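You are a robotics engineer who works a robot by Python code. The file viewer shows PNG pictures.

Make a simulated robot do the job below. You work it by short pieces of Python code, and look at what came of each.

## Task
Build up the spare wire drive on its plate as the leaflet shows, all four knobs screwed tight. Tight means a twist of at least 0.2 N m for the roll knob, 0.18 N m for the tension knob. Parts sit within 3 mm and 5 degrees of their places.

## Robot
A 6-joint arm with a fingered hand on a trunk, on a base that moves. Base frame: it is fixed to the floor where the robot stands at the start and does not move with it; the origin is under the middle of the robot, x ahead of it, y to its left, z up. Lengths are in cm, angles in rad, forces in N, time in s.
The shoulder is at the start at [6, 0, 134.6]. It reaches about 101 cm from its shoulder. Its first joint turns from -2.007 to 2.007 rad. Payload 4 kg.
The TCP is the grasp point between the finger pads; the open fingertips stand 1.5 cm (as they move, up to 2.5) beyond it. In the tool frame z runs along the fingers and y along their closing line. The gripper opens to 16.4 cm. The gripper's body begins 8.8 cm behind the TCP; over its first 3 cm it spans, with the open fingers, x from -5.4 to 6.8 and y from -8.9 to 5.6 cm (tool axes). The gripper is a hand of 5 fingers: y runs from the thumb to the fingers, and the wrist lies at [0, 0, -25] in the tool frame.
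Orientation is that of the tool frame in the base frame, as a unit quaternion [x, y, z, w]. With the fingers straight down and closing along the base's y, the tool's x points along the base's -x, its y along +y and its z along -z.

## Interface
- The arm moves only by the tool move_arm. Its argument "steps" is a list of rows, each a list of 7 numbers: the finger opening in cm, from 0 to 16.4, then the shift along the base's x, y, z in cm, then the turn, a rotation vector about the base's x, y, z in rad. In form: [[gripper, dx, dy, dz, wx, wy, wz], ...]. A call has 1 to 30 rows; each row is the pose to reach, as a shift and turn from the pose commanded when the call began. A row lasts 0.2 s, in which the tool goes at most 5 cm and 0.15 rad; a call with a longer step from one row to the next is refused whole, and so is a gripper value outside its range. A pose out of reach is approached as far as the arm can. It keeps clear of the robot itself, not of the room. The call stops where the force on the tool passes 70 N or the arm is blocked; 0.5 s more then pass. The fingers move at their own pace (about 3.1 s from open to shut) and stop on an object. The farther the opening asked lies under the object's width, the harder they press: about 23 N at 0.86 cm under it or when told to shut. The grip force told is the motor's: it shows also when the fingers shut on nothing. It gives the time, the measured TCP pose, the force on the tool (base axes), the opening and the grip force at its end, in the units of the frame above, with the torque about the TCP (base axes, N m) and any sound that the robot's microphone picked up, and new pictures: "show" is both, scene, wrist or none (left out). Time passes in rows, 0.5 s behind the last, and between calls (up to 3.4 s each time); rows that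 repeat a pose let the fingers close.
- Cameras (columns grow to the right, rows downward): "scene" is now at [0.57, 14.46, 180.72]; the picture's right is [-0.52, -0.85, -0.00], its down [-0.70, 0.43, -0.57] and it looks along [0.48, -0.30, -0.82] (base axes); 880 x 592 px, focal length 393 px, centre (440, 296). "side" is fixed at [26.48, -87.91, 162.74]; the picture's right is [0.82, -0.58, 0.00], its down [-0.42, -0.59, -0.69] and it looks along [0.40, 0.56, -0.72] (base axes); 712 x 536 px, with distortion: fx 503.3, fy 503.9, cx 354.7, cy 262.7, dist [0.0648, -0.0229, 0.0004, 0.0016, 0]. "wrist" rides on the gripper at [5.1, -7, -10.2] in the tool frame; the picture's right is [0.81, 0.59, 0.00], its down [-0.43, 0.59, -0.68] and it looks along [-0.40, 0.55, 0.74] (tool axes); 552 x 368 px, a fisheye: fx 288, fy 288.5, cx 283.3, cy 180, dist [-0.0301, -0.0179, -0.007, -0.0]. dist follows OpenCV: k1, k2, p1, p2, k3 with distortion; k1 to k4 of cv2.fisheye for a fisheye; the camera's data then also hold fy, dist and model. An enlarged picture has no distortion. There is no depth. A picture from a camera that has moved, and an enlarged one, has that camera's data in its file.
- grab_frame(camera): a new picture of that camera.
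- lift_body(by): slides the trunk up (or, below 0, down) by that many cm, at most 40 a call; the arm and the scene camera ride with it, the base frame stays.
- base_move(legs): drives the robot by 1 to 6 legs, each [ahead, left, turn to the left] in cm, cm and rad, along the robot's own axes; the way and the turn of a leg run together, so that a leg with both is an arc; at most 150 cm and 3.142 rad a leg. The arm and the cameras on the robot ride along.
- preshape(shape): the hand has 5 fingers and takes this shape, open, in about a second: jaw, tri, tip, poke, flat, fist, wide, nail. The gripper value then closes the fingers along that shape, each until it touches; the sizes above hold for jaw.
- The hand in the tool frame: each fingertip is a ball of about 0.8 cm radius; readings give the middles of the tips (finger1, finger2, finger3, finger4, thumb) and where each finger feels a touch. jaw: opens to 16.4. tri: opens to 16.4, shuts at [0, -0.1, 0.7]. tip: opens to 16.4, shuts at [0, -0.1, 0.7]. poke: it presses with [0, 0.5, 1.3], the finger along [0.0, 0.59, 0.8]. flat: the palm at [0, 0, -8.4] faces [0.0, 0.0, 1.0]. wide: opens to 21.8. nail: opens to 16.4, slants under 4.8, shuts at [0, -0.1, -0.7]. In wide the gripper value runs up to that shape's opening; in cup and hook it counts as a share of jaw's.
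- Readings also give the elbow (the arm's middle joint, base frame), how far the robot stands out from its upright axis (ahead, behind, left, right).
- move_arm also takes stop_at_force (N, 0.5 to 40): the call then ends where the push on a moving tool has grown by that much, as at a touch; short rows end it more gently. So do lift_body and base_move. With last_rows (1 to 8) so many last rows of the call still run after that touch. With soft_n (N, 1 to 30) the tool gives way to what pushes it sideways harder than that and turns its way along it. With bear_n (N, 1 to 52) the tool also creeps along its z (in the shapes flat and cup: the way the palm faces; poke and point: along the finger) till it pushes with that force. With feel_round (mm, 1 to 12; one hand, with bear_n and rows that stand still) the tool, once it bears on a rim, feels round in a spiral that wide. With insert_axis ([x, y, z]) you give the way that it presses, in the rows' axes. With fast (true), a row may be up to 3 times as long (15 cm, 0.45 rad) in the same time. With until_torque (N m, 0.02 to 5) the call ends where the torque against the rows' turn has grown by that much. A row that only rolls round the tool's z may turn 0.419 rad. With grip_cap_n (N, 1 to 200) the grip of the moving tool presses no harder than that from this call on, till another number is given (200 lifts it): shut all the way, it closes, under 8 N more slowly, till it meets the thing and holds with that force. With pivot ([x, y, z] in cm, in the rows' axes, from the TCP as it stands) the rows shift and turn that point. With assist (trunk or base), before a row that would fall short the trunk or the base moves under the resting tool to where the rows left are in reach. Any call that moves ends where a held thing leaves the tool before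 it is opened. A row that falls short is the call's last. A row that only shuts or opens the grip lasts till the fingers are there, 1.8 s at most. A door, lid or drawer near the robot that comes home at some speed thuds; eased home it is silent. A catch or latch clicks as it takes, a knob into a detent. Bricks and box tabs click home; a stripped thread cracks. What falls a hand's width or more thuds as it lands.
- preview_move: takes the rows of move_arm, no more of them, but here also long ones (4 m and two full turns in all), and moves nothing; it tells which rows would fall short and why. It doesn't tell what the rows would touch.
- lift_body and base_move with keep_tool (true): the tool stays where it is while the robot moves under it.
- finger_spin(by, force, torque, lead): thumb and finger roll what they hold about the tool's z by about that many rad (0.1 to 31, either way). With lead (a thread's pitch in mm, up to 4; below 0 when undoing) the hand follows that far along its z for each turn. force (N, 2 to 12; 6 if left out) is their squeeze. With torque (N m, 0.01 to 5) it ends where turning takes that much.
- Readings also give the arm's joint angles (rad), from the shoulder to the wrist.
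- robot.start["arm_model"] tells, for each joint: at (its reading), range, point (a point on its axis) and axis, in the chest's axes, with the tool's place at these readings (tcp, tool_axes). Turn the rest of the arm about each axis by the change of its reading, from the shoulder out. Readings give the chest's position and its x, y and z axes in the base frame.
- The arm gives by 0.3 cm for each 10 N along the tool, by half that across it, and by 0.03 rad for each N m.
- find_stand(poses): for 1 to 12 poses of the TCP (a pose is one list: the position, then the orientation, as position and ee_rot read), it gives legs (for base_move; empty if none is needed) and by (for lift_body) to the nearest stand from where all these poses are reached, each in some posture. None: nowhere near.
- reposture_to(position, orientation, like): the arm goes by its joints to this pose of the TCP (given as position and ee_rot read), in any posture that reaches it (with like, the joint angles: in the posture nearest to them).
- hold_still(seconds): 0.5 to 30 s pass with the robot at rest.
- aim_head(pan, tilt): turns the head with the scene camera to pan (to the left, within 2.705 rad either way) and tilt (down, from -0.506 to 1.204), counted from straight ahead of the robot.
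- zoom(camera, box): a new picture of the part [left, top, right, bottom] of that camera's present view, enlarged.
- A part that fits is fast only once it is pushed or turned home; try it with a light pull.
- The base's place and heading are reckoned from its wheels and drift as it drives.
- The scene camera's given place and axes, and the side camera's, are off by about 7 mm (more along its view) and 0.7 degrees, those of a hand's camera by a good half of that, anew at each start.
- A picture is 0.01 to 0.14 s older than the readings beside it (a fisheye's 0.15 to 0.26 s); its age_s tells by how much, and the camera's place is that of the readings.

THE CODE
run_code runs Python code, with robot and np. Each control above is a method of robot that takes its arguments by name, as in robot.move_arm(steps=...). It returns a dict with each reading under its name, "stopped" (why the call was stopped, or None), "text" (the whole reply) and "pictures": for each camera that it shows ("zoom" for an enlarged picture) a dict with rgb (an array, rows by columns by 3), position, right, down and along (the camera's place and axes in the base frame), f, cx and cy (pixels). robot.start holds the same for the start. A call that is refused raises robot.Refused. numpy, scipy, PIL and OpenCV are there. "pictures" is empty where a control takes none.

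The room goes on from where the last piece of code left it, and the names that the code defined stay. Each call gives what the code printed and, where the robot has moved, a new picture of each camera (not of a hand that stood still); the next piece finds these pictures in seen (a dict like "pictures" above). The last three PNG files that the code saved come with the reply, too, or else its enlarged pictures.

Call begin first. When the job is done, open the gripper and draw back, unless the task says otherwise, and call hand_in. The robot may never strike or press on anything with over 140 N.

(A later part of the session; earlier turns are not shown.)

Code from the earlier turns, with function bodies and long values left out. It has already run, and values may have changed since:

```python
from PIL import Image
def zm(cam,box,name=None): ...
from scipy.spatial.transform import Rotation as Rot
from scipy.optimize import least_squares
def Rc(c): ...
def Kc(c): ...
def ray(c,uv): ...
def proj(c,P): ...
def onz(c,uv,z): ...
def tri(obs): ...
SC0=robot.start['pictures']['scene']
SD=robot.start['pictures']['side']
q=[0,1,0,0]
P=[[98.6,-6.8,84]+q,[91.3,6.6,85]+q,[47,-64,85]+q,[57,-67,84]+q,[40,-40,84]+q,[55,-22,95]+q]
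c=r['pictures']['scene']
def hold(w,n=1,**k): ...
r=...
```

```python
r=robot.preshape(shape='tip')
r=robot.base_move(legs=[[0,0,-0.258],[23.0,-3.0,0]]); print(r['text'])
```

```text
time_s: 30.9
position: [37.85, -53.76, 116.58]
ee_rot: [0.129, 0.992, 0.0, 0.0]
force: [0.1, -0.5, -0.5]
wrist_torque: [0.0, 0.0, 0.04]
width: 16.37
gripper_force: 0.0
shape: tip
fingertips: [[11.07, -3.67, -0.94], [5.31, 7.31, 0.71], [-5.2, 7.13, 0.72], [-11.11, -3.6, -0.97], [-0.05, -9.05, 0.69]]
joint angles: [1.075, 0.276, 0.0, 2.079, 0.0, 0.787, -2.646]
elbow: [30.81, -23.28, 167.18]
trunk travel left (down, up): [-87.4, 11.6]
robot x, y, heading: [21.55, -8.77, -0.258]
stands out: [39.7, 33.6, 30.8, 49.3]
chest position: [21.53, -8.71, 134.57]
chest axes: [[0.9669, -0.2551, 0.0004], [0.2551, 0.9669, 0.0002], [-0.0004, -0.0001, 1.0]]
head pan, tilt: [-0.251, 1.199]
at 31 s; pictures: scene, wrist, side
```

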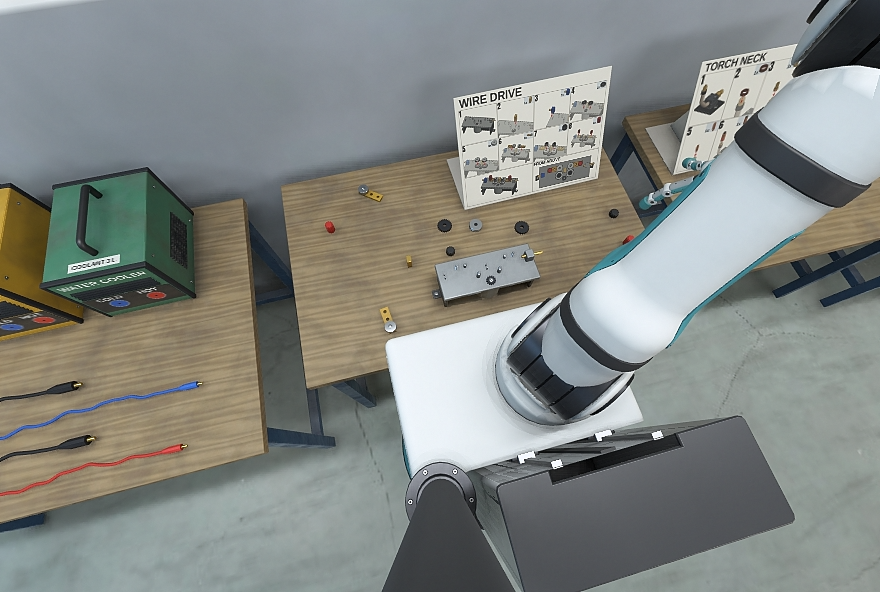

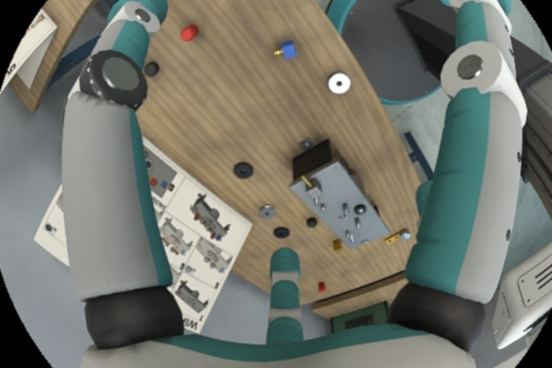

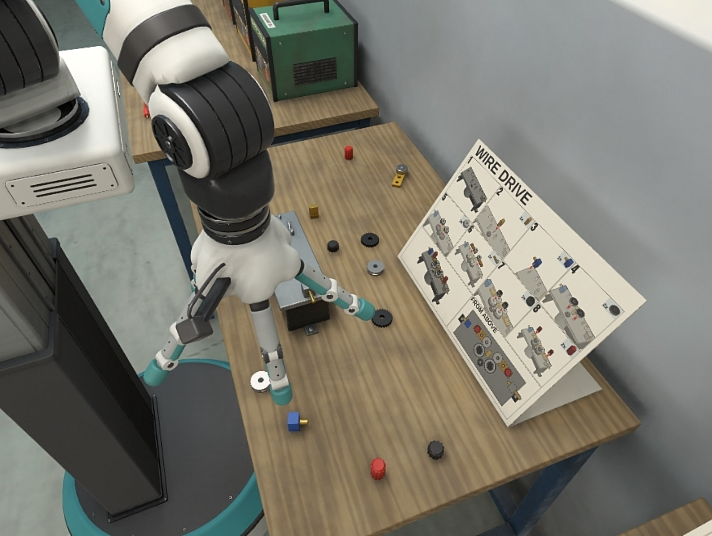

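```python
r=robot.aim_head(pan=-0.45,tilt=1.0)
SC1=r['pictures']['scene']
pl=proj(SC1,[[79.3,-30,82.3],[69.5,-71,82.3],[93.4,-33.5,108.6],[84.2,-74.4,108.1]]);print(pl)
x0,y0=pl.min(0);x1,y1=pl.max(0)
LZ1=zm('scene',[(x0+x1)/2-5,y0+(y1-y0)*0.55,x1+3,y1],'a.png')
LZ2=zm('scene',[x0-3,y0+(y1-y0)*0.5,(x0+x1)/2+10,y1+3],'b.png')
pc=proj(SC1,[56.3,-22.5,91])
PZ1=zm('scene',[pc[0]-73,pc[1]-49,pc[0]+73,pc[1]+49],'c.png')
```

```text
[[415.986 293.479]
 [533.965 243.851]
 [387.351 196.108]
 [521.815 149.33 ]]
at 32 s; pictures: scene, wrist, side, a.png, b.png, c.png
```

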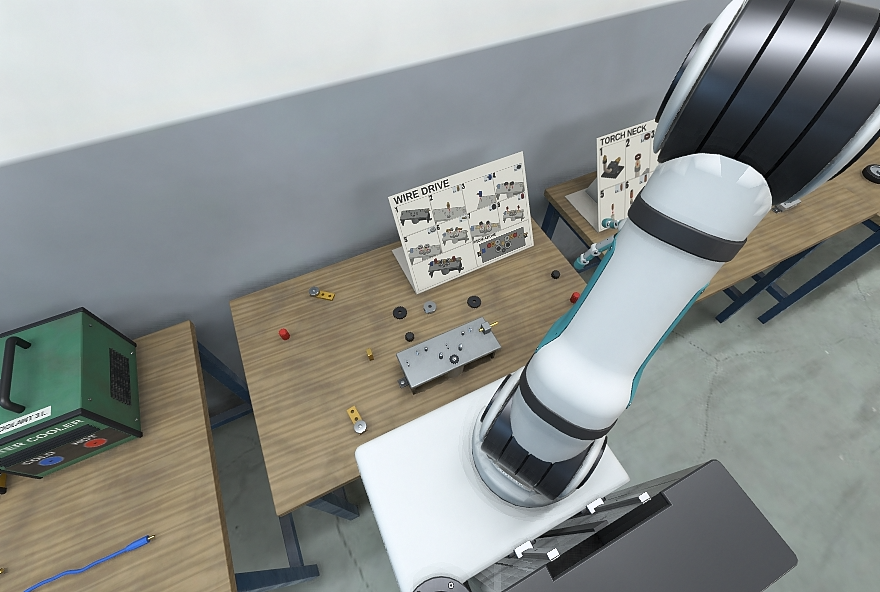

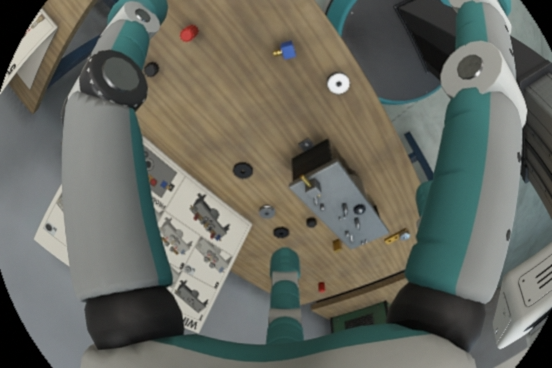

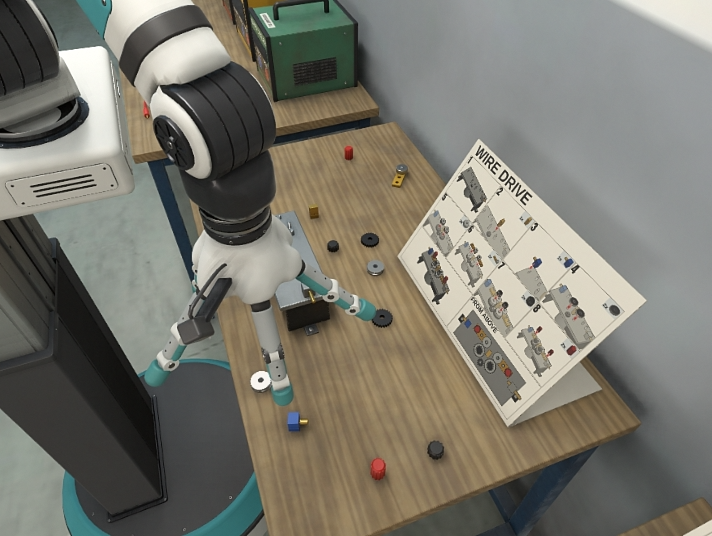

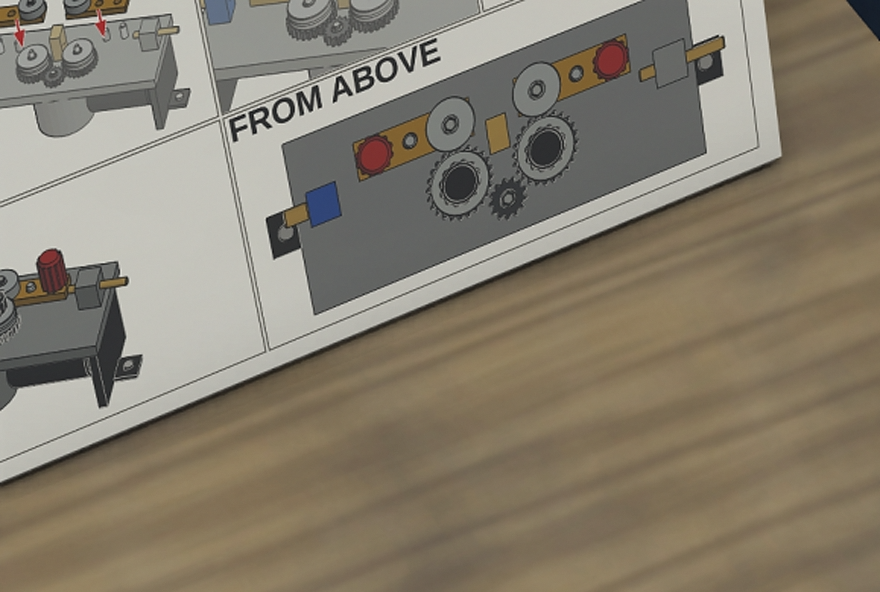

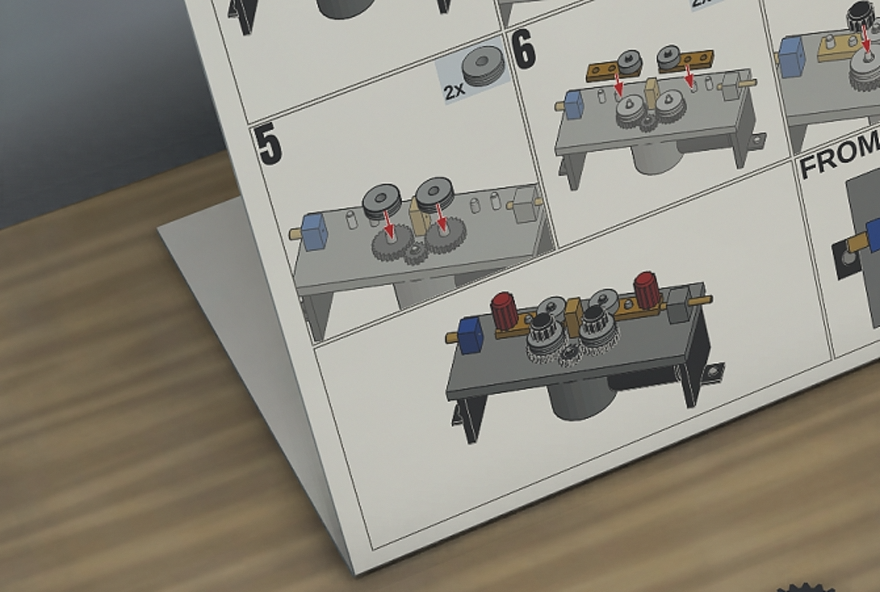

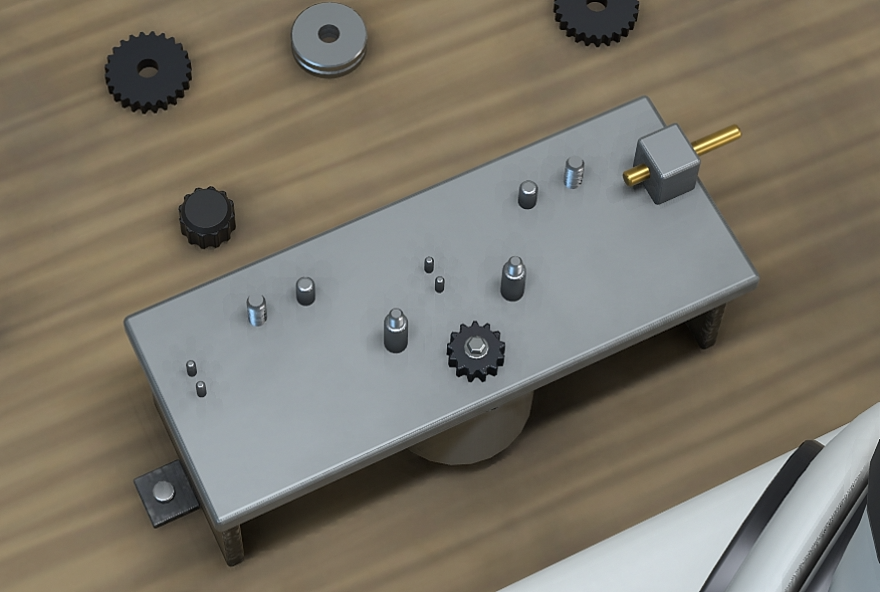

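```python
ang=-0.2535
Vv=np.array([np.cos(ang),np.sin(ang),0]);Uu=np.array([np.sin(ang),-np.cos(ang),0])
RW=np.array([Uu,Vv,[0,0,1.]])   # base->W
OW=np.array([56.3,-22.55,0.])
def toW(p): return RW@(np.array(p,float)-OW)
def toB(p): return RW.T@np.array(p,float)+OW
def camW(c):
    d=dict(c); d['position']=toW(c['position'])
    for k in('right','down','along'): d[k]=RW@np.array(c[k],float)
    return d
def Rth(th):   # tool axes in W (columns), thumb direction th in degrees
    t=np.radians(th); y=-np.array([np.cos(t),np.sin(t),0]); z=np.array([0,0,-1.]); return np.c_[np.cross(y,z),y,z]
S={}
def upd(r):
    S['r']=r; S['p']=toW(r['position']); S['R']=RW@Rot.from_quat(r['ee_rot']).as_matrix()
    y=S['R'][:,1]; th=np.degrees(np.arctan2(-y[1],-y[0]))
    q=r['joint angles']; est=270-np.degrees(q[0]+q[6])
    S['th']=th+360*np.round((est-th)/360); S['w']=r['width']; S['F']=RW@np.array(r['force'],float); S['T']=RW@np.array(r['wrist_torque'],float)
    return r
def st(tag=''):
    r=S['r']; tl=np.degrees(S['R'][:2,2])
    ex={k:v for k,v in r.items() if k not in KN}
    print(tag,'p',S['p'].round(2),'th %.2f'%S['th'],'tilt',tl.round(2),'w',r['width'],'gf',r['gripper_force'],'F',S['F'].round(1),'T',S['T'].round(2),'stop',r['stopped'],'t',r['time_s'],ex if ex else '')
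KN=set(robot.start.keys())
G={'w':16.4}
def rows_to(dp,drot,w,step=3.0,minrows=1):
    a=np.linalg.norm(drot); n=max(minrows,int(np.ceil(np.linalg.norm(dp)/step)),int(np.ceil(a/0.14)))
    return [[float(w)]+[float(x) for x in RW.T@dp*(i/n)]+[float(x) for x in RW.T@drot*(i/n)] for i in range(1,n+1)]
def rel(dp=(0,0,0),dth=0,w=None,step=3.0,minrows=1,extra=0,drot=None,**k):
    if w is not None: G['w']=w
    dr=np.array([0,0,np.radians(dth)]) if drot is None else np.array(drot,float)
    rows=rows_to(np.array(dp,float),dr,G['w'],step,minrows); rows+= [rows[-1]]*extra
    return upd(robot.move_arm(steps=rows,**k))
def goto(p=None,th=None,w=None,step=3.0,fix=0,R=None,**k):
    p=S['p'].copy() if p is None else np.array([S['p'][i] if p[i] is None else p[i] for i in range(3)],float)
    th=S['th'] if th is None else th
    nseg=int(max(np.ceil(abs(th-S['th'])/150),np.ceil(np.linalg.norm(p-S['p'])/step/28),1))
    p0=S['p'].copy();t0=S['th']
    for i in range(1,nseg+1):
        Rt=Rth(t0+(th-t0)*i/nseg) if (R is None or i<nseg) else R
        r=rel(p0+(p-p0)*i/nseg-S['p'],drot=Rot.from_matrix(Rt@S['R'].T).as_rotvec(),w=w,step=step,**k)
        if r['stopped']: st('STOPPED'); return r
    for i in range(fix):
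        r=rel(p-S['p'],drot=Rot.from_matrix(Rt@S['R'].T).as_rotvec())
    return r
upd(robot.hold_still(seconds=0.5)); st(); print(S['r']['text'])
goto([0,-2,108],270,w=8); st(); print(S['r']['joint angles'])
goto([0,-2,101],270,show='wrist'); st(); print(S['r']['joint angles'])
z=zm('wrist',[150,0,420,180],'a.png'); print(z['rgb'].shape,{a:b for a,b in z.items() if a!='rgb'})
print({a:b for a,b in S['r']['pictures']['wrist'].items() if a!='rgb'})
```

```text
p [ 34.9   -9.95 116.61] th 359.71 tilt [-0.13  0.1 ] w 16.37 gf 0.0 F [-0.5 -0.2  0. ] T [ 0.04 -0.03  0.02] stop None t 32.5 {'mean force': [0.42, 0.22, -0.3]}
time_s: 32.5
position: [37.92, -53.84, 116.61]
ee_rot: [0.129, 0.992, 0.001, 0.001]
force: [-0.1, 0.5, 0.0]
mean force: [0.42, 0.22, -0.3]
wrist_torque: [-0.04, -0.03, 0.02]
width: 16.37
gripper_force: 0.0
shape: tip
fingertips: [[11.07, -3.67, -0.94], [5.31, 7.31, 0.71], [-5.2, 7.13, 0.72], [-11.11, -3.6, -0.97], [-0.05, -9.05, 0.69]]
joint angles: [1.075, 0.278, 0.0, 2.077, 0.0, 0.787, -2.646]
elbow: [30.45, -23.47, 167.17]
trunk travel left (down, up): [-87.4, 11.6]
robot x, y, heading: [21.56, -8.78, -0.258]
stands out: [39.8, 33.6, 30.8, 49.3]
chest position: [21.57, -8.84, 134.61]
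chest axes: [[0.9669, -0.2551, -0.0004], [0.2551, 0.9669, 0.0005], [0.0003, -0.0006, 1.0]]
head pan, tilt: [-0.449, 1.002]
 p [ -0.09  -1.84 108.08] th 270.30 tilt [ 0.11 -0.23] w 7.99 gf 0.1 F [-0.5  0.3  0.2] T [-0.01 -0.03  0.  ] stop None t 36.1 {"joints allow a turn about the tool's z of": [3.142, -2.793]}
[0.154, 0.175, 0.0, 2.56, -0.002, 0.407, -0.161]
 p [  0.2   -2.25 100.81] th 269.73 tilt [-0.41  0.03] w 7.99 gf 0.1 F [ 1.3 -0.1 -0.7] T [-0.01  0.02 -0.01] stop None t 37.2 {"joints allow a turn about the tool's z of": [3.142, -2.793]}
[0.168, 0.429, 0.0, 2.534, 0.038, 0.178, -0.206]
(552, 552, 3) {'position': array([ 48.6 , -15.47, 111.12]), 'right': array([0.775, 0.632, 0.005]), 'down': array([ 0.464, -0.575,  0.674]), 'along': array([ 0.429, -0.52 , -0.739]), 'f': 443.2, 'cx': 271.4, 'cy': 460.1, 'age_s': 0.207}
{'position': array([ 48.6 , -15.47, 111.12]), 'right': array([0.775, 0.632, 0.005]), 'down': array([ 0.464, -0.575,  0.674]), 'along': array([ 0.429, -0.52 , -0.739]), 'f': 288.0, 'cx': 283.3, 'cy': 180.0, 'fy': 288.5, 'dist': array([-0.03 , -0.018, -0.007, -0.   ]), 'model': 'fisheye', 'age_s': 0.207}
at 37 s; pictures: scene, wrist, side, a.png
```

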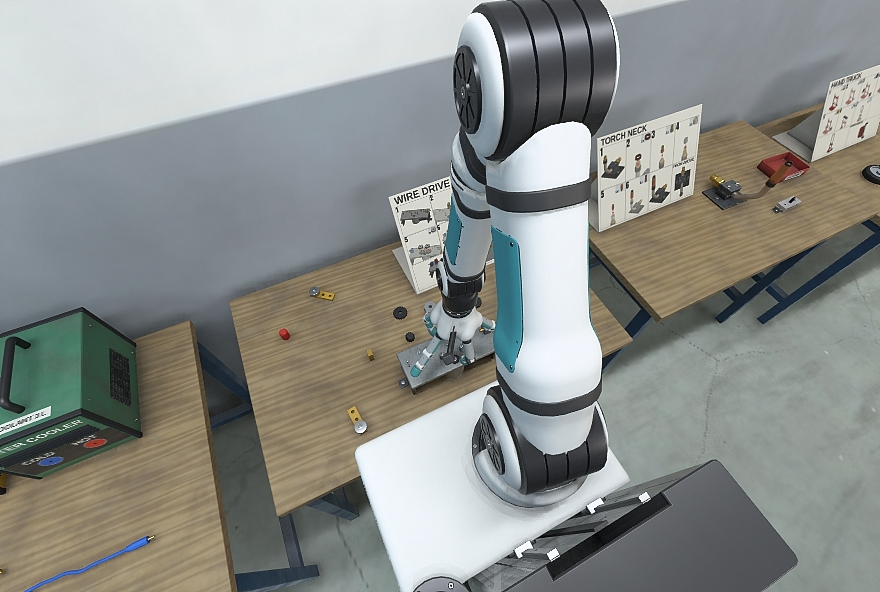

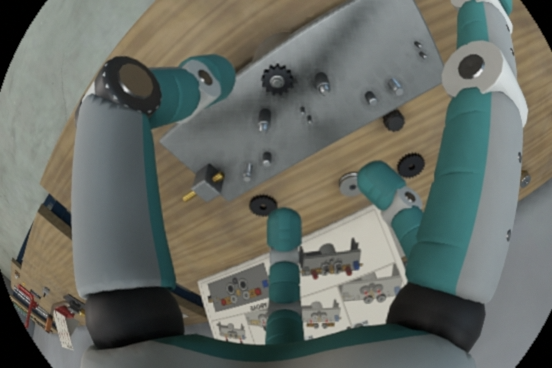

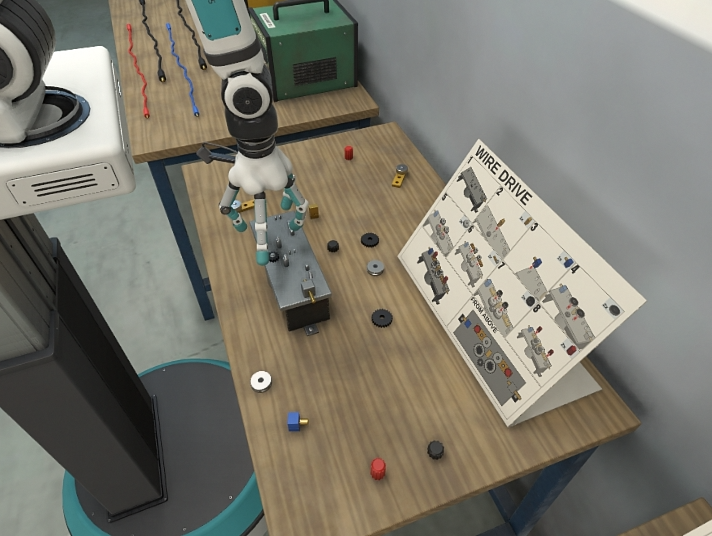

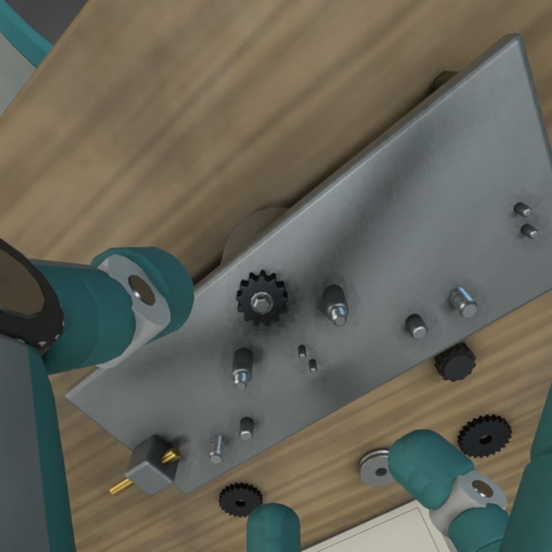

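```python
goto([3,4,110],270); st()
r=upd(robot.base_move(legs=[[-4.5,7,0]])); st(); print(r['robot x, y, heading'])
goto([3,4,110],270); st()
r=upd(robot.lift_body(by=-13,keep_tool=True)); st(); print(r['joint angles'],r['chest position'])
def prev(p,th):
    dp=np.array(p,float)-S['p']; dr=Rot.from_matrix(Rth(th)@S['R'].T).as_rotvec()
    return robot.preview_move(steps=[[G['w']]+list(map(float,RW.T@dp))+list(map(float,RW.T@dr))])['text']
for n,p in [('armFar',[98.6,-6.8,84]),('redL',[91.3,6.6,85]),('knobR',[57.5,-67,84]),('rollB',[40.2,-39.7,84]),('armNear',[57,4.7,84]),('plate',[56,-22,92])]:
    print(n,toW(p),prev(toW(p),270))
```

```text
p [  2.73   4.14 110.05] th 269.73 tilt [ 0.11 -0.23] w 7.99 gf 0.1 F [-0.3 -0.3 -0.4] T [ 0.    0.02 -0.03] stop None t 38.4 {"joints allow a turn about the tool's z of": [3.142, -2.793]}
 p [ -4.08  -0.22 110.11] th 269.73 tilt [ 0.18 -0.14] w 7.99 gf 0.1 F [-0.8  0.1  0.1] T [ 0.04 -0.02 -0.01] stop None t 40.0 
[19.41, -1.03, -0.255]
 p [  2.92   3.94 110.06] th 269.73 tilt [ 0.11 -0.23] w 7.99 gf 0.1 F [0.6 0.8 0.5] T [0.01 0.02 0.03] stop None t 41.1 {"joints allow a turn about the tool's z of": [3.316, -2.618]}
 p [  2.89   3.97 110.06] th 269.73 tilt [ 0.11 -0.23] w 7.99 gf 0.0 F [-0.7 -0.9  0.4] T [ 0.01 -0.04  0.01] stop None t 43.8 
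[0.349, 0.098, 0.0, 2.121, -0.003, 0.925, -0.347] [19.23, -1.03, 121.55]
armFar [-25.855  36.998  84.   ] every row is in reach
fingertips at the last pose, as now bent (base frame): [[97.8, 4.8, 85.0], [103.1, -5.2, 83.4], [101.6, -10.6, 83.3], [92.3, -16.9, 84.9], [93.9, -5.8, 83.2]]
redL [-36.996  26.571  85.   ] every row is in reach
fingertips at the last pose, as now bent (base frame): [[90.5, 18.2, 86.0], [95.8, 8.2, 84.4], [94.3, 2.8, 84.3], [85.0, -3.5, 85.9], [86.6, 7.6, 84.2]]
knobR [42.728 12.309 84.   ] every row is in reach
fingertips at the last pose, as now bent (base frame): [[56.7, -55.4, 85.0], [62.0, -65.4, 83.4], [60.5, -70.8, 83.3], [51.2, -77.1, 84.9], [52.8, -66.0, 83.2]]
rollB [ 20.64  -11.284  84.   ] every row is in reach
fingertips at the last pose, as now bent (base frame): [[39.4, -28.1, 85.0], [44.7, -38.1, 83.4], [43.2, -43.5, 83.3], [33.9, -49.8, 84.9], [35.5, -38.7, 83.2]]
armNear [-26.555  -6.156  84.   ] every row is in reach
fingertips at the last pose, as now bent (base frame): [[56.2, 16.3, 85.0], [61.5, 6.3, 83.4], [60.0, 0.9, 83.3], [50.7, -5.4, 84.9], [52.3, 5.7, 83.2]]
plate [-0.457 -0.428 92.   ] every row is in reach
fingertips at the last pose, as now bent (base frame): [[55.2, -10.4, 93.0], [60.5, -20.4, 91.4], [59.0, -25.8, 91.3], [49.7, -32.1, 92.9], [51.3, -21.0, 91.2]]
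at 44 s; pictures: scene, wrist, side
```

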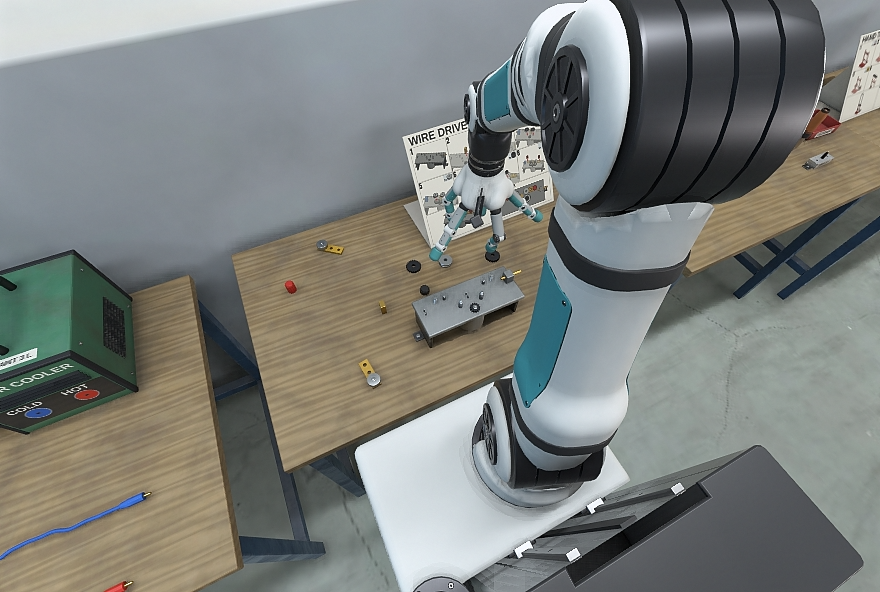

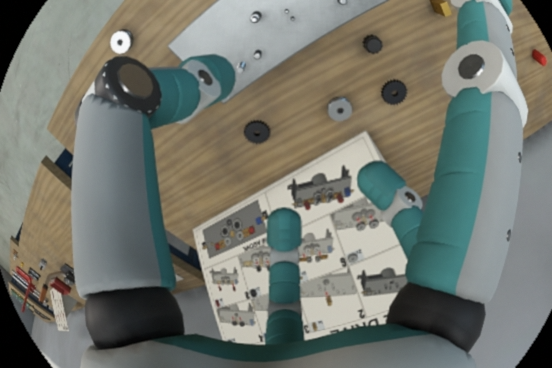

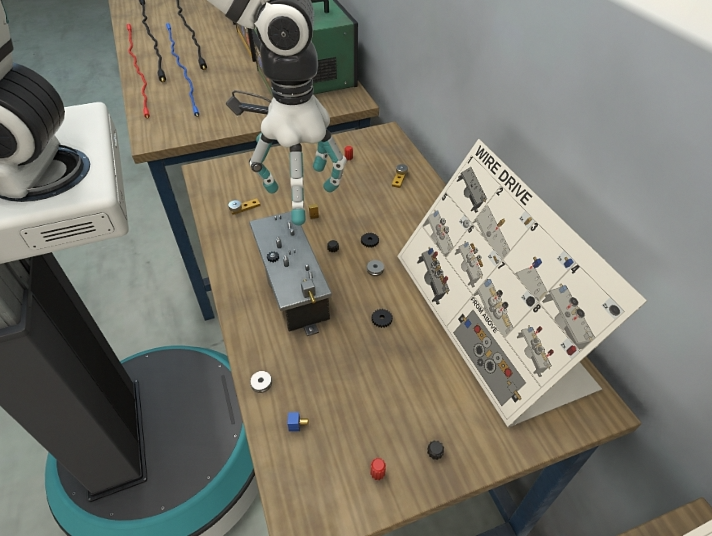

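```python
a_=np.radians(36); 
r0=robot.start; Rt0=np.array(r0['arm_model']['tool_axes']).T
al=np.radians(42.69)
RCN=np.array([[np.cos(a_),np.sin(a_),0],[-np.sin(a_)*np.cos(al),np.cos(a_)*np.cos(al),-np.sin(al)],[-np.sin(a_)*np.sin(al),np.cos(a_)*np.sin(al),np.cos(al)]])  # rows: right,down,along in tool
PCN=np.array([5.14,-7.04,-10.2])
CAL={'x':np.zeros(6)}
def toolpose(c):   # raw base-frame wrist camera dict -> tool pose in W
    cw=camW(c); Rt=Rc(cw).T@RCN; return cw['position']-Rt@PCN,Rt
def wcam(c,x=None,pose=None):
    x=CAL['x'] if x is None else x
    p,Rt=toolpose(c) if pose is None else pose
    Rm=Rot.from_rotvec(x[3:]).as_matrix()@RCN.T  # columns in tool
    Rw=Rt@Rm; d=dict(c); d['position']=p+Rt@(PCN+x[:3]); d['right'],d['down'],d['along']=Rw.T; return d
def tcam(c,x=None): return wcam(c,x,(np.zeros(3),np.eye(3)))
def wgrab(): return robot.grab_frame(camera='wrist')['pictures']['wrist']
def wz(P,half,name=None,c=None):
    c=wgrab() if c is None else c
    uv=proj(wcam(c),P); hx=hy=half
    u=np.clip(uv[0],hx,552-hx);v=np.clip(uv[1],hy,368-hy)
    return zm('wrist',[u-hx,v-hy,u+hx,v+hy],name)
def mosaic(ims,name,cols=2):
    h=max(i.shape[0] for i in ims);w=max(i.shape[1] for i in ims);rws=(len(ims)+cols-1)//cols
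    M=np.zeros((h*rws,w*cols,3),np.uint8)
    for k,i in enumerate(ims): M[k//cols*h:k//cols*h+i.shape[0],k%cols*w:k%cols*w+i.shape[1]]=i
    Image.fromarray(M).save(name)
VW=[]
for p,th in [([0,-1,98],270),([0,0,98],210),([0,0,98],150),([0,0,98],100),([0,0,98],330),([0,0,98],390)]:
    goto(p,th,w=9); robot.hold_still(seconds=0.5); c=wgrab(); z=wz([0,-0.5,91.5],62,c=c); VW.append((c,z)); st()
    pp_,Rt=toolpose(c); print(pp_-S['p'],Rot.from_matrix(Rt@S['R'].T).as_rotvec(),z['f'],z['rgb'].shape,S['r']['joint angles'])
for i,n in enumerate('abc'): mosaic([VW[2*i][1]['rgb'],VW[2*i+1][1]['rgb']],n+'.png')
```

```text
p [ 0.13 -1.05 97.97] th 270.30 tilt [-0.32 -0.04] w 8.91 gf 0.1 F [ 1.2 -1.1 -0.3] T [-0.01  0.05  0.04] stop None t 45.2 {"joints allow a turn about the tool's z of": [3.316, -2.618]}
[-0.063 -0.073  0.2  ] [ 0.001 -0.001 -0.001] 1146.3 (552, 552, 3) [0.33, 0.216, 0.0, 2.363, 0.01, 0.562, -0.347]
 p [ 0.   -0.01 97.98] th 210.04 tilt [ 0.24 -0.27] w 8.91 gf 0.0 F [ 0.6 -0.6  0.4] T [ 0.02  0.01 -0.02] stop None t 47.6 {"joints allow a turn about the tool's z of": [2.269, -3.665]}
[ 0.045 -0.019  0.027] [0.001 0.    0.001] 1129.4 (552, 552, 3) [0.311, 0.241, 0.0, 2.332, -0.01, 0.571, 0.744]
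 p [-0.02  0.06 98.09] th 149.75 tilt [ 0.44 -0.18] w 8.91 gf 0.1 F [-0.3 -0.4  0.6] T [0.03 0.01 0.03] stop None t 50.2 {"joints allow a turn about the tool's z of": [1.222, -4.712]}
[-0.061 -0.169 -0.081] [ 0.001 -0.001  0.002] 1147.4 (552, 552, 3) [0.307, 0.237, 0.0, 2.334, -0.012, 0.569, 1.798]
 p [ 0.1  -0.05 97.93] th 100.23 tilt [0.06 0.1 ] w 8.91 gf 0.1 F [-0.2  0.7 -0.2] T [0.01 0.   0.05] stop None t 52.4 {"joints allow a turn about the tool's z of": [0.349, -5.585]}
[-0.179  0.091  0.057] [0.001 0.004 0.003] 1149.7 (552, 552, 3) [0.316, 0.239, 0.0, 2.335, 0.005, 0.565, 2.639]
 p [ 0.01 -0.05 98.27] th 330.01 tilt [ 0.07 -0.36] w 8.91 gf 0.0 F [-0.9  0.5 -0.5] T [ 0.01 -0.02  0.02] stop None t 59.9 {"joints allow a turn about the tool's z of": [4.363, -1.571]}
[-0.062  0.011 -0.214] [ 0.002 -0.001 -0.004] 1118.5 (552, 552, 3) [0.311, 0.236, 0.0, 2.332, -0.005, 0.578, -1.36]
 p [-0.05 -0.   97.72] th 390.15 tilt [-0.36 -0.02] w 8.91 gf 0.0 F [-0.9 -0.8 -0.3] T [-0.01 -0.02 -0.01] stop None t 62.3 {"joints allow a turn about the tool's z of": [5.411, -0.524]}
[-0.051  0.011  0.09 ] [-0.001 -0.002 -0.002] 1127.2 (552, 552, 3) [0.316, 0.244, 0.0, 2.332, 0.012, 0.569, -2.429]
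at 63 s; pictures: scene, wrist, side, a.png, b.png, c.png
```

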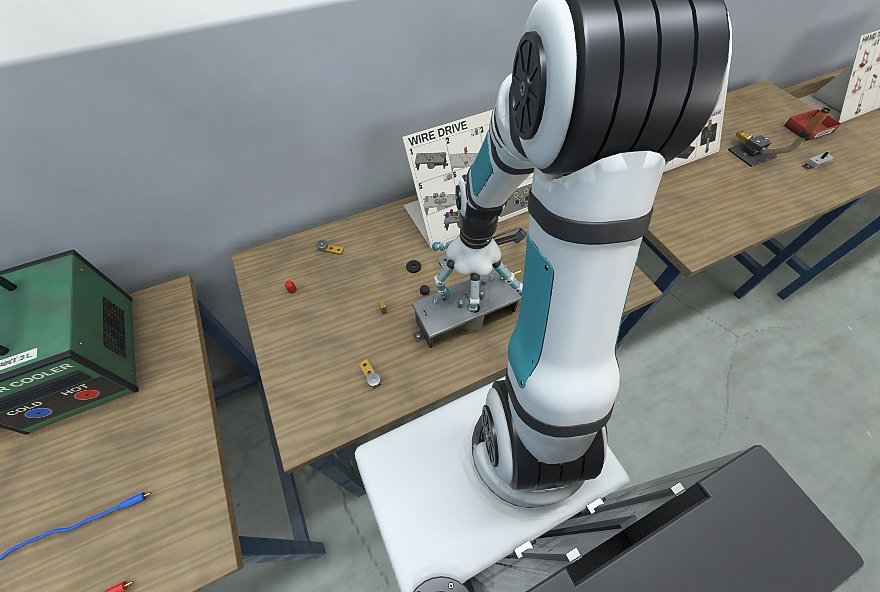

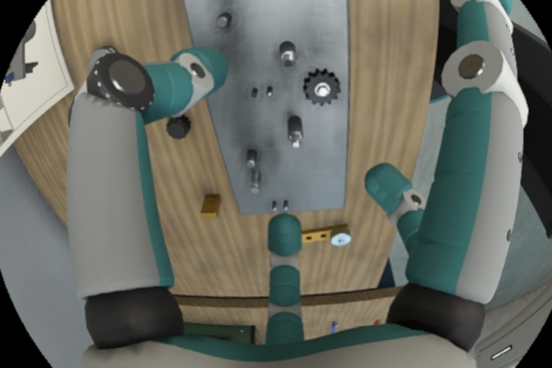

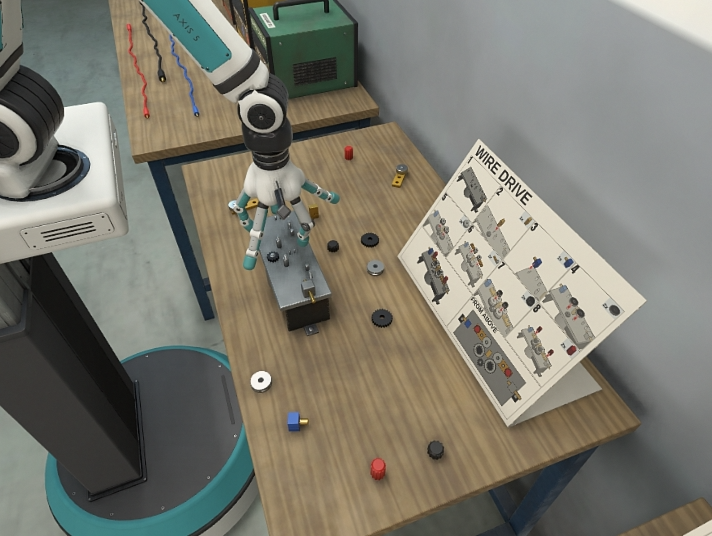

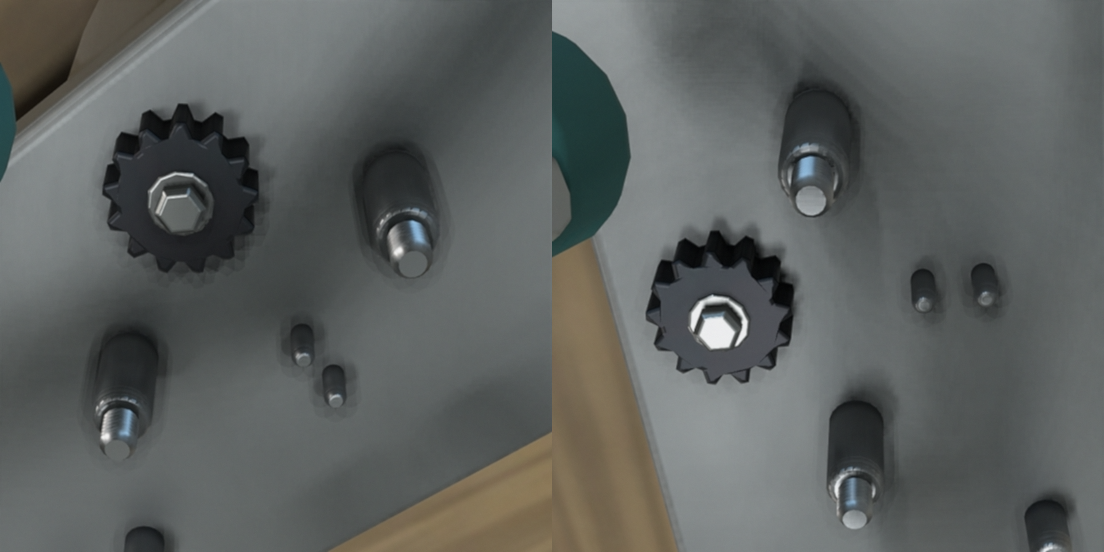

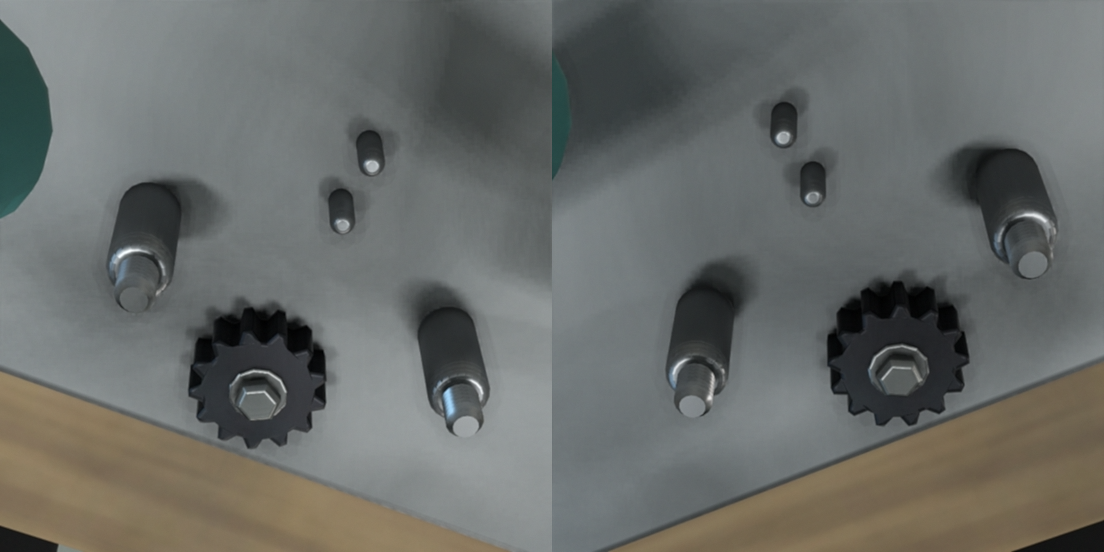

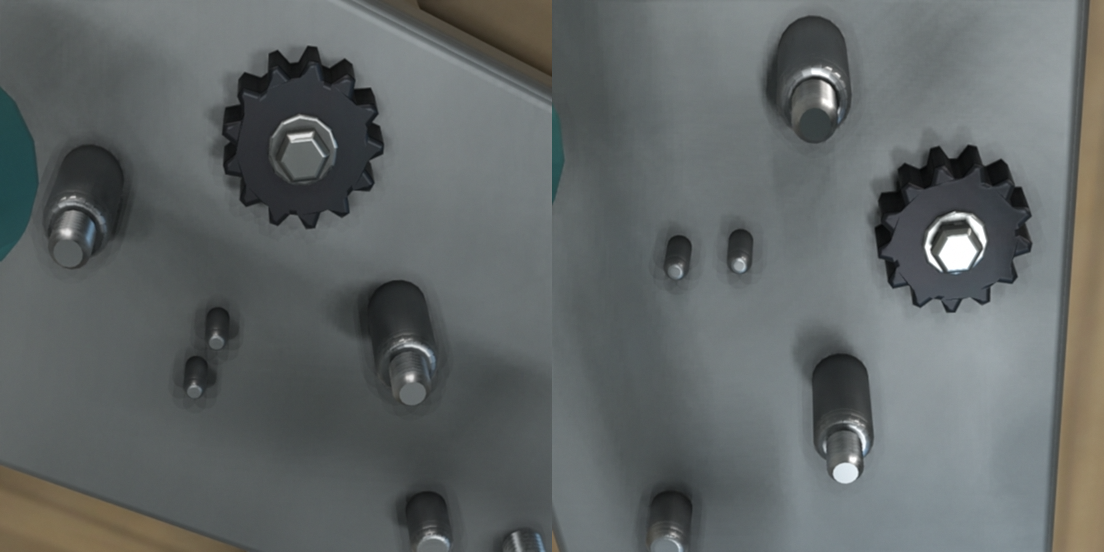

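```python
OBS=[]
def addobs(z,d,cmd=None): OBS.append((z,d,cmd))
cm=[([0,-1,98],270),([0,0,98],210),([0,0,98],150),([0,0,98],100),([0,0,98],330),([0,0,98],390)]
D=[dict(shL=(413,264),shR=(118,449),mF=(304,359),mB=(336,401),hex=(180,211)),
dict(shL=(259,200),shR=(302,519),mF=(372,304),mB=(435,299),hex=(165,331)),
dict(shL=(133,298),shR=(465,426),mF=(342,226),mB=(372,167),hex=(258,404)),
dict(shL=(140,406),shR=(480,264),mF=(261,199),mB=(232,138),hex=(347,378)),
dict(shR=(68,253),shL=(412,393),mF=(216,342),mB=(194,391),hex=(301,159)),
dict(shR=(262,125),shL=(293,473),mF=(188,265),mB=(124,272),hex=(403,251))]
for i in range(6): addobs(VW[i][1],D[i])
PT={}
def ba(verbose=True):
    names=sorted({k for _,d,_ in OBS for k in d}); poses=[toolpose(z) for z,_,_ in OBS]
    P0=[]
    for n in names:
        ob=[(wcam(z),d[n]) for z,d,_ in OBS if n in d]
        P0.append(tri(ob)[0] if len(ob)>1 else onz(*ob[0],91.5))
    x0=np.r_[CAL['x'],np.ravel(P0),np.zeros(6*len(OBS))]; N=len(names)
    def res(x,full=False):
        out=[x[:3]/0.4,x[3:6]/0.007]; P=x[6:6+3*N].reshape(-1,3); E=x[6+3*N:].reshape(-1,6); pr=[]
        for (z,d,_),(p,R),e in zip(OBS,poses,E):
            c=wcam(z,x[:6],(p+e[:3],Rot.from_rotvec(e[3:]).as_matrix()@R))
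            ks=list(d); rr=(np.atleast_2d(proj(c,P[[names.index(k) for k in ks]]))-np.array([d[k] for k in ks])); pr.append(rr)
            out+=[rr.ravel()/0.8,e[:3]/0.07,e[3:]/0.002]
        return pr if full else np.concatenate(out)
    s=least_squares(res,x0,x_scale='jac'); sd=np.sqrt(np.diag(np.linalg.inv(s.jac.T@s.jac)))
    CAL['x']=s.x[:6].copy()
    for i,n in enumerate(names): PT[n]=s.x[6+3*i:9+3*i].copy()
    if verbose:
        print('cal',s.x[:3],np.degrees(s.x[3:6]),'sd',sd[:3],np.degrees(sd[3:6]))
        for i,n in enumerate(names): print(n,PT[n],sd[6+3*i:9+3*i])
        print('px rms',[round(float(np.sqrt((r**2).mean())),2) for r in res(s.x,True)]); print(s.x[6+3*N:].reshape(-1,6)*[1,1,1,57.3,57.3,57.3])
    return s
s=ba()
VW2=[]
for p,th,P in [([-8,1,99],400,[-8.5,1.5,91.3]),([-8,1,99],300,[-8.5,1.5,91.3]),([-8,1,99],190,[-8.5,1.5,91.3]),([5,1,99],190,[5,1.5,91.5]),([5,1,99],290,[5,1.5,91.5]),([5,1,99],400,[5,1.5,91.5])]:
    goto(p,th); robot.hold_still(seconds=0.5); c=wgrab(); z=wz(P,70,c=c); VW2.append((c,z)); st()
for i,n in enumerate('abc'): mosaic([VW2[2*i][1]['rgb'],VW2[2*i+1][1]['rgb']],n+'.png')
```

```text
cal [-0.145  0.179 -0.028] [0.279 0.078 0.028] sd [0.203 0.279 0.399] [0.176 0.15  0.395]
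hex [ 0.454 -2.517 91.516] [0.039 0.097 0.773]
mB [ 0.454  1.881 91.274] [0.038 0.087 0.782]
mF [ 0.447  0.859 91.265] [0.036 0.051 0.782]
shL [-2.29  -0.542 93.25 ] [0.094 0.037 0.714]
shR [ 3.184 -0.549 93.238] [0.13  0.04  0.715]
px rms [0.36, 0.47, 0.51, 0.3, 0.37, 0.39]
[[ 0.048 -0.03  -0.052 -0.027 -0.022 -0.03 ]
 [ 0.007 -0.039 -0.072 -0.025 -0.054  0.009]
 [-0.032  0.059 -0.012  0.07   0.067  0.029]
 [ 0.048 -0.034 -0.012 -0.011 -0.048 -0.029]
 [-0.079  0.025  0.072 -0.012  0.025  0.003]
 [ 0.008  0.02   0.076  0.002  0.031  0.016]]
 p [-7.97  1.06 99.12] th 399.59 tilt [0.31 0.16] w 8.91 gf 0.0 F [ 0.8 -0.1  0.1] T [-0.01  0.05  0.05] stop None t 63.9 {"joints allow a turn about the tool's z of": [5.236, -0.524]}
 p [-8.02  1.1  99.  ] th 299.89 tilt [-0.06  0.15] w 8.91 gf 0.1 F [0.2 0.1 0.4] T [0.   0.02 0.02] stop None t 67.4 {"joints allow a turn about the tool's z of": [3.491, -2.269]}
 p [-7.87  0.96 98.97] th 190.28 tilt [ 0.05 -0.22] w 8.91 gf 0.1 F [ 0.3 -0.  -0.3] T [ 0.01 -0.02  0.02] stop None t 71.1 {"joints allow a turn about the tool's z of": [1.745, -4.189]}
 p [ 4.95  0.9  99.08] th 190.05 tilt [-0.2  -0.16] w 8.91 gf 0.1 F [ 0.2  0.5 -0.3] T [-0.03  0.    0.03] stop None t 73.2 {"joints allow a turn about the tool's z of": [1.92, -3.84]}
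 p [ 4.91  1.03 99.03] th 290.04 tilt [-0.2   0.11] w 8.91 gf 0.0 F [ 0.4 -1.1  0.6] T [-0.02 -0.01  0.01] stop None t 76.9 {"joints allow a turn about the tool's z of": [3.665, -2.094]}
 p [ 5.04  0.84 98.8 ] th 400.18 tilt [-0.15  0.05] w 8.91 gf 0.1 F [ 0.2 -0.8  0.6] T [-0.03  0.01  0.  ] stop None t 80.6 {"joints allow a turn about the tool's z of": [5.585, -0.175]}
at 81 s; pictures: scene, wrist, side, a.png, b.png, c.png
```

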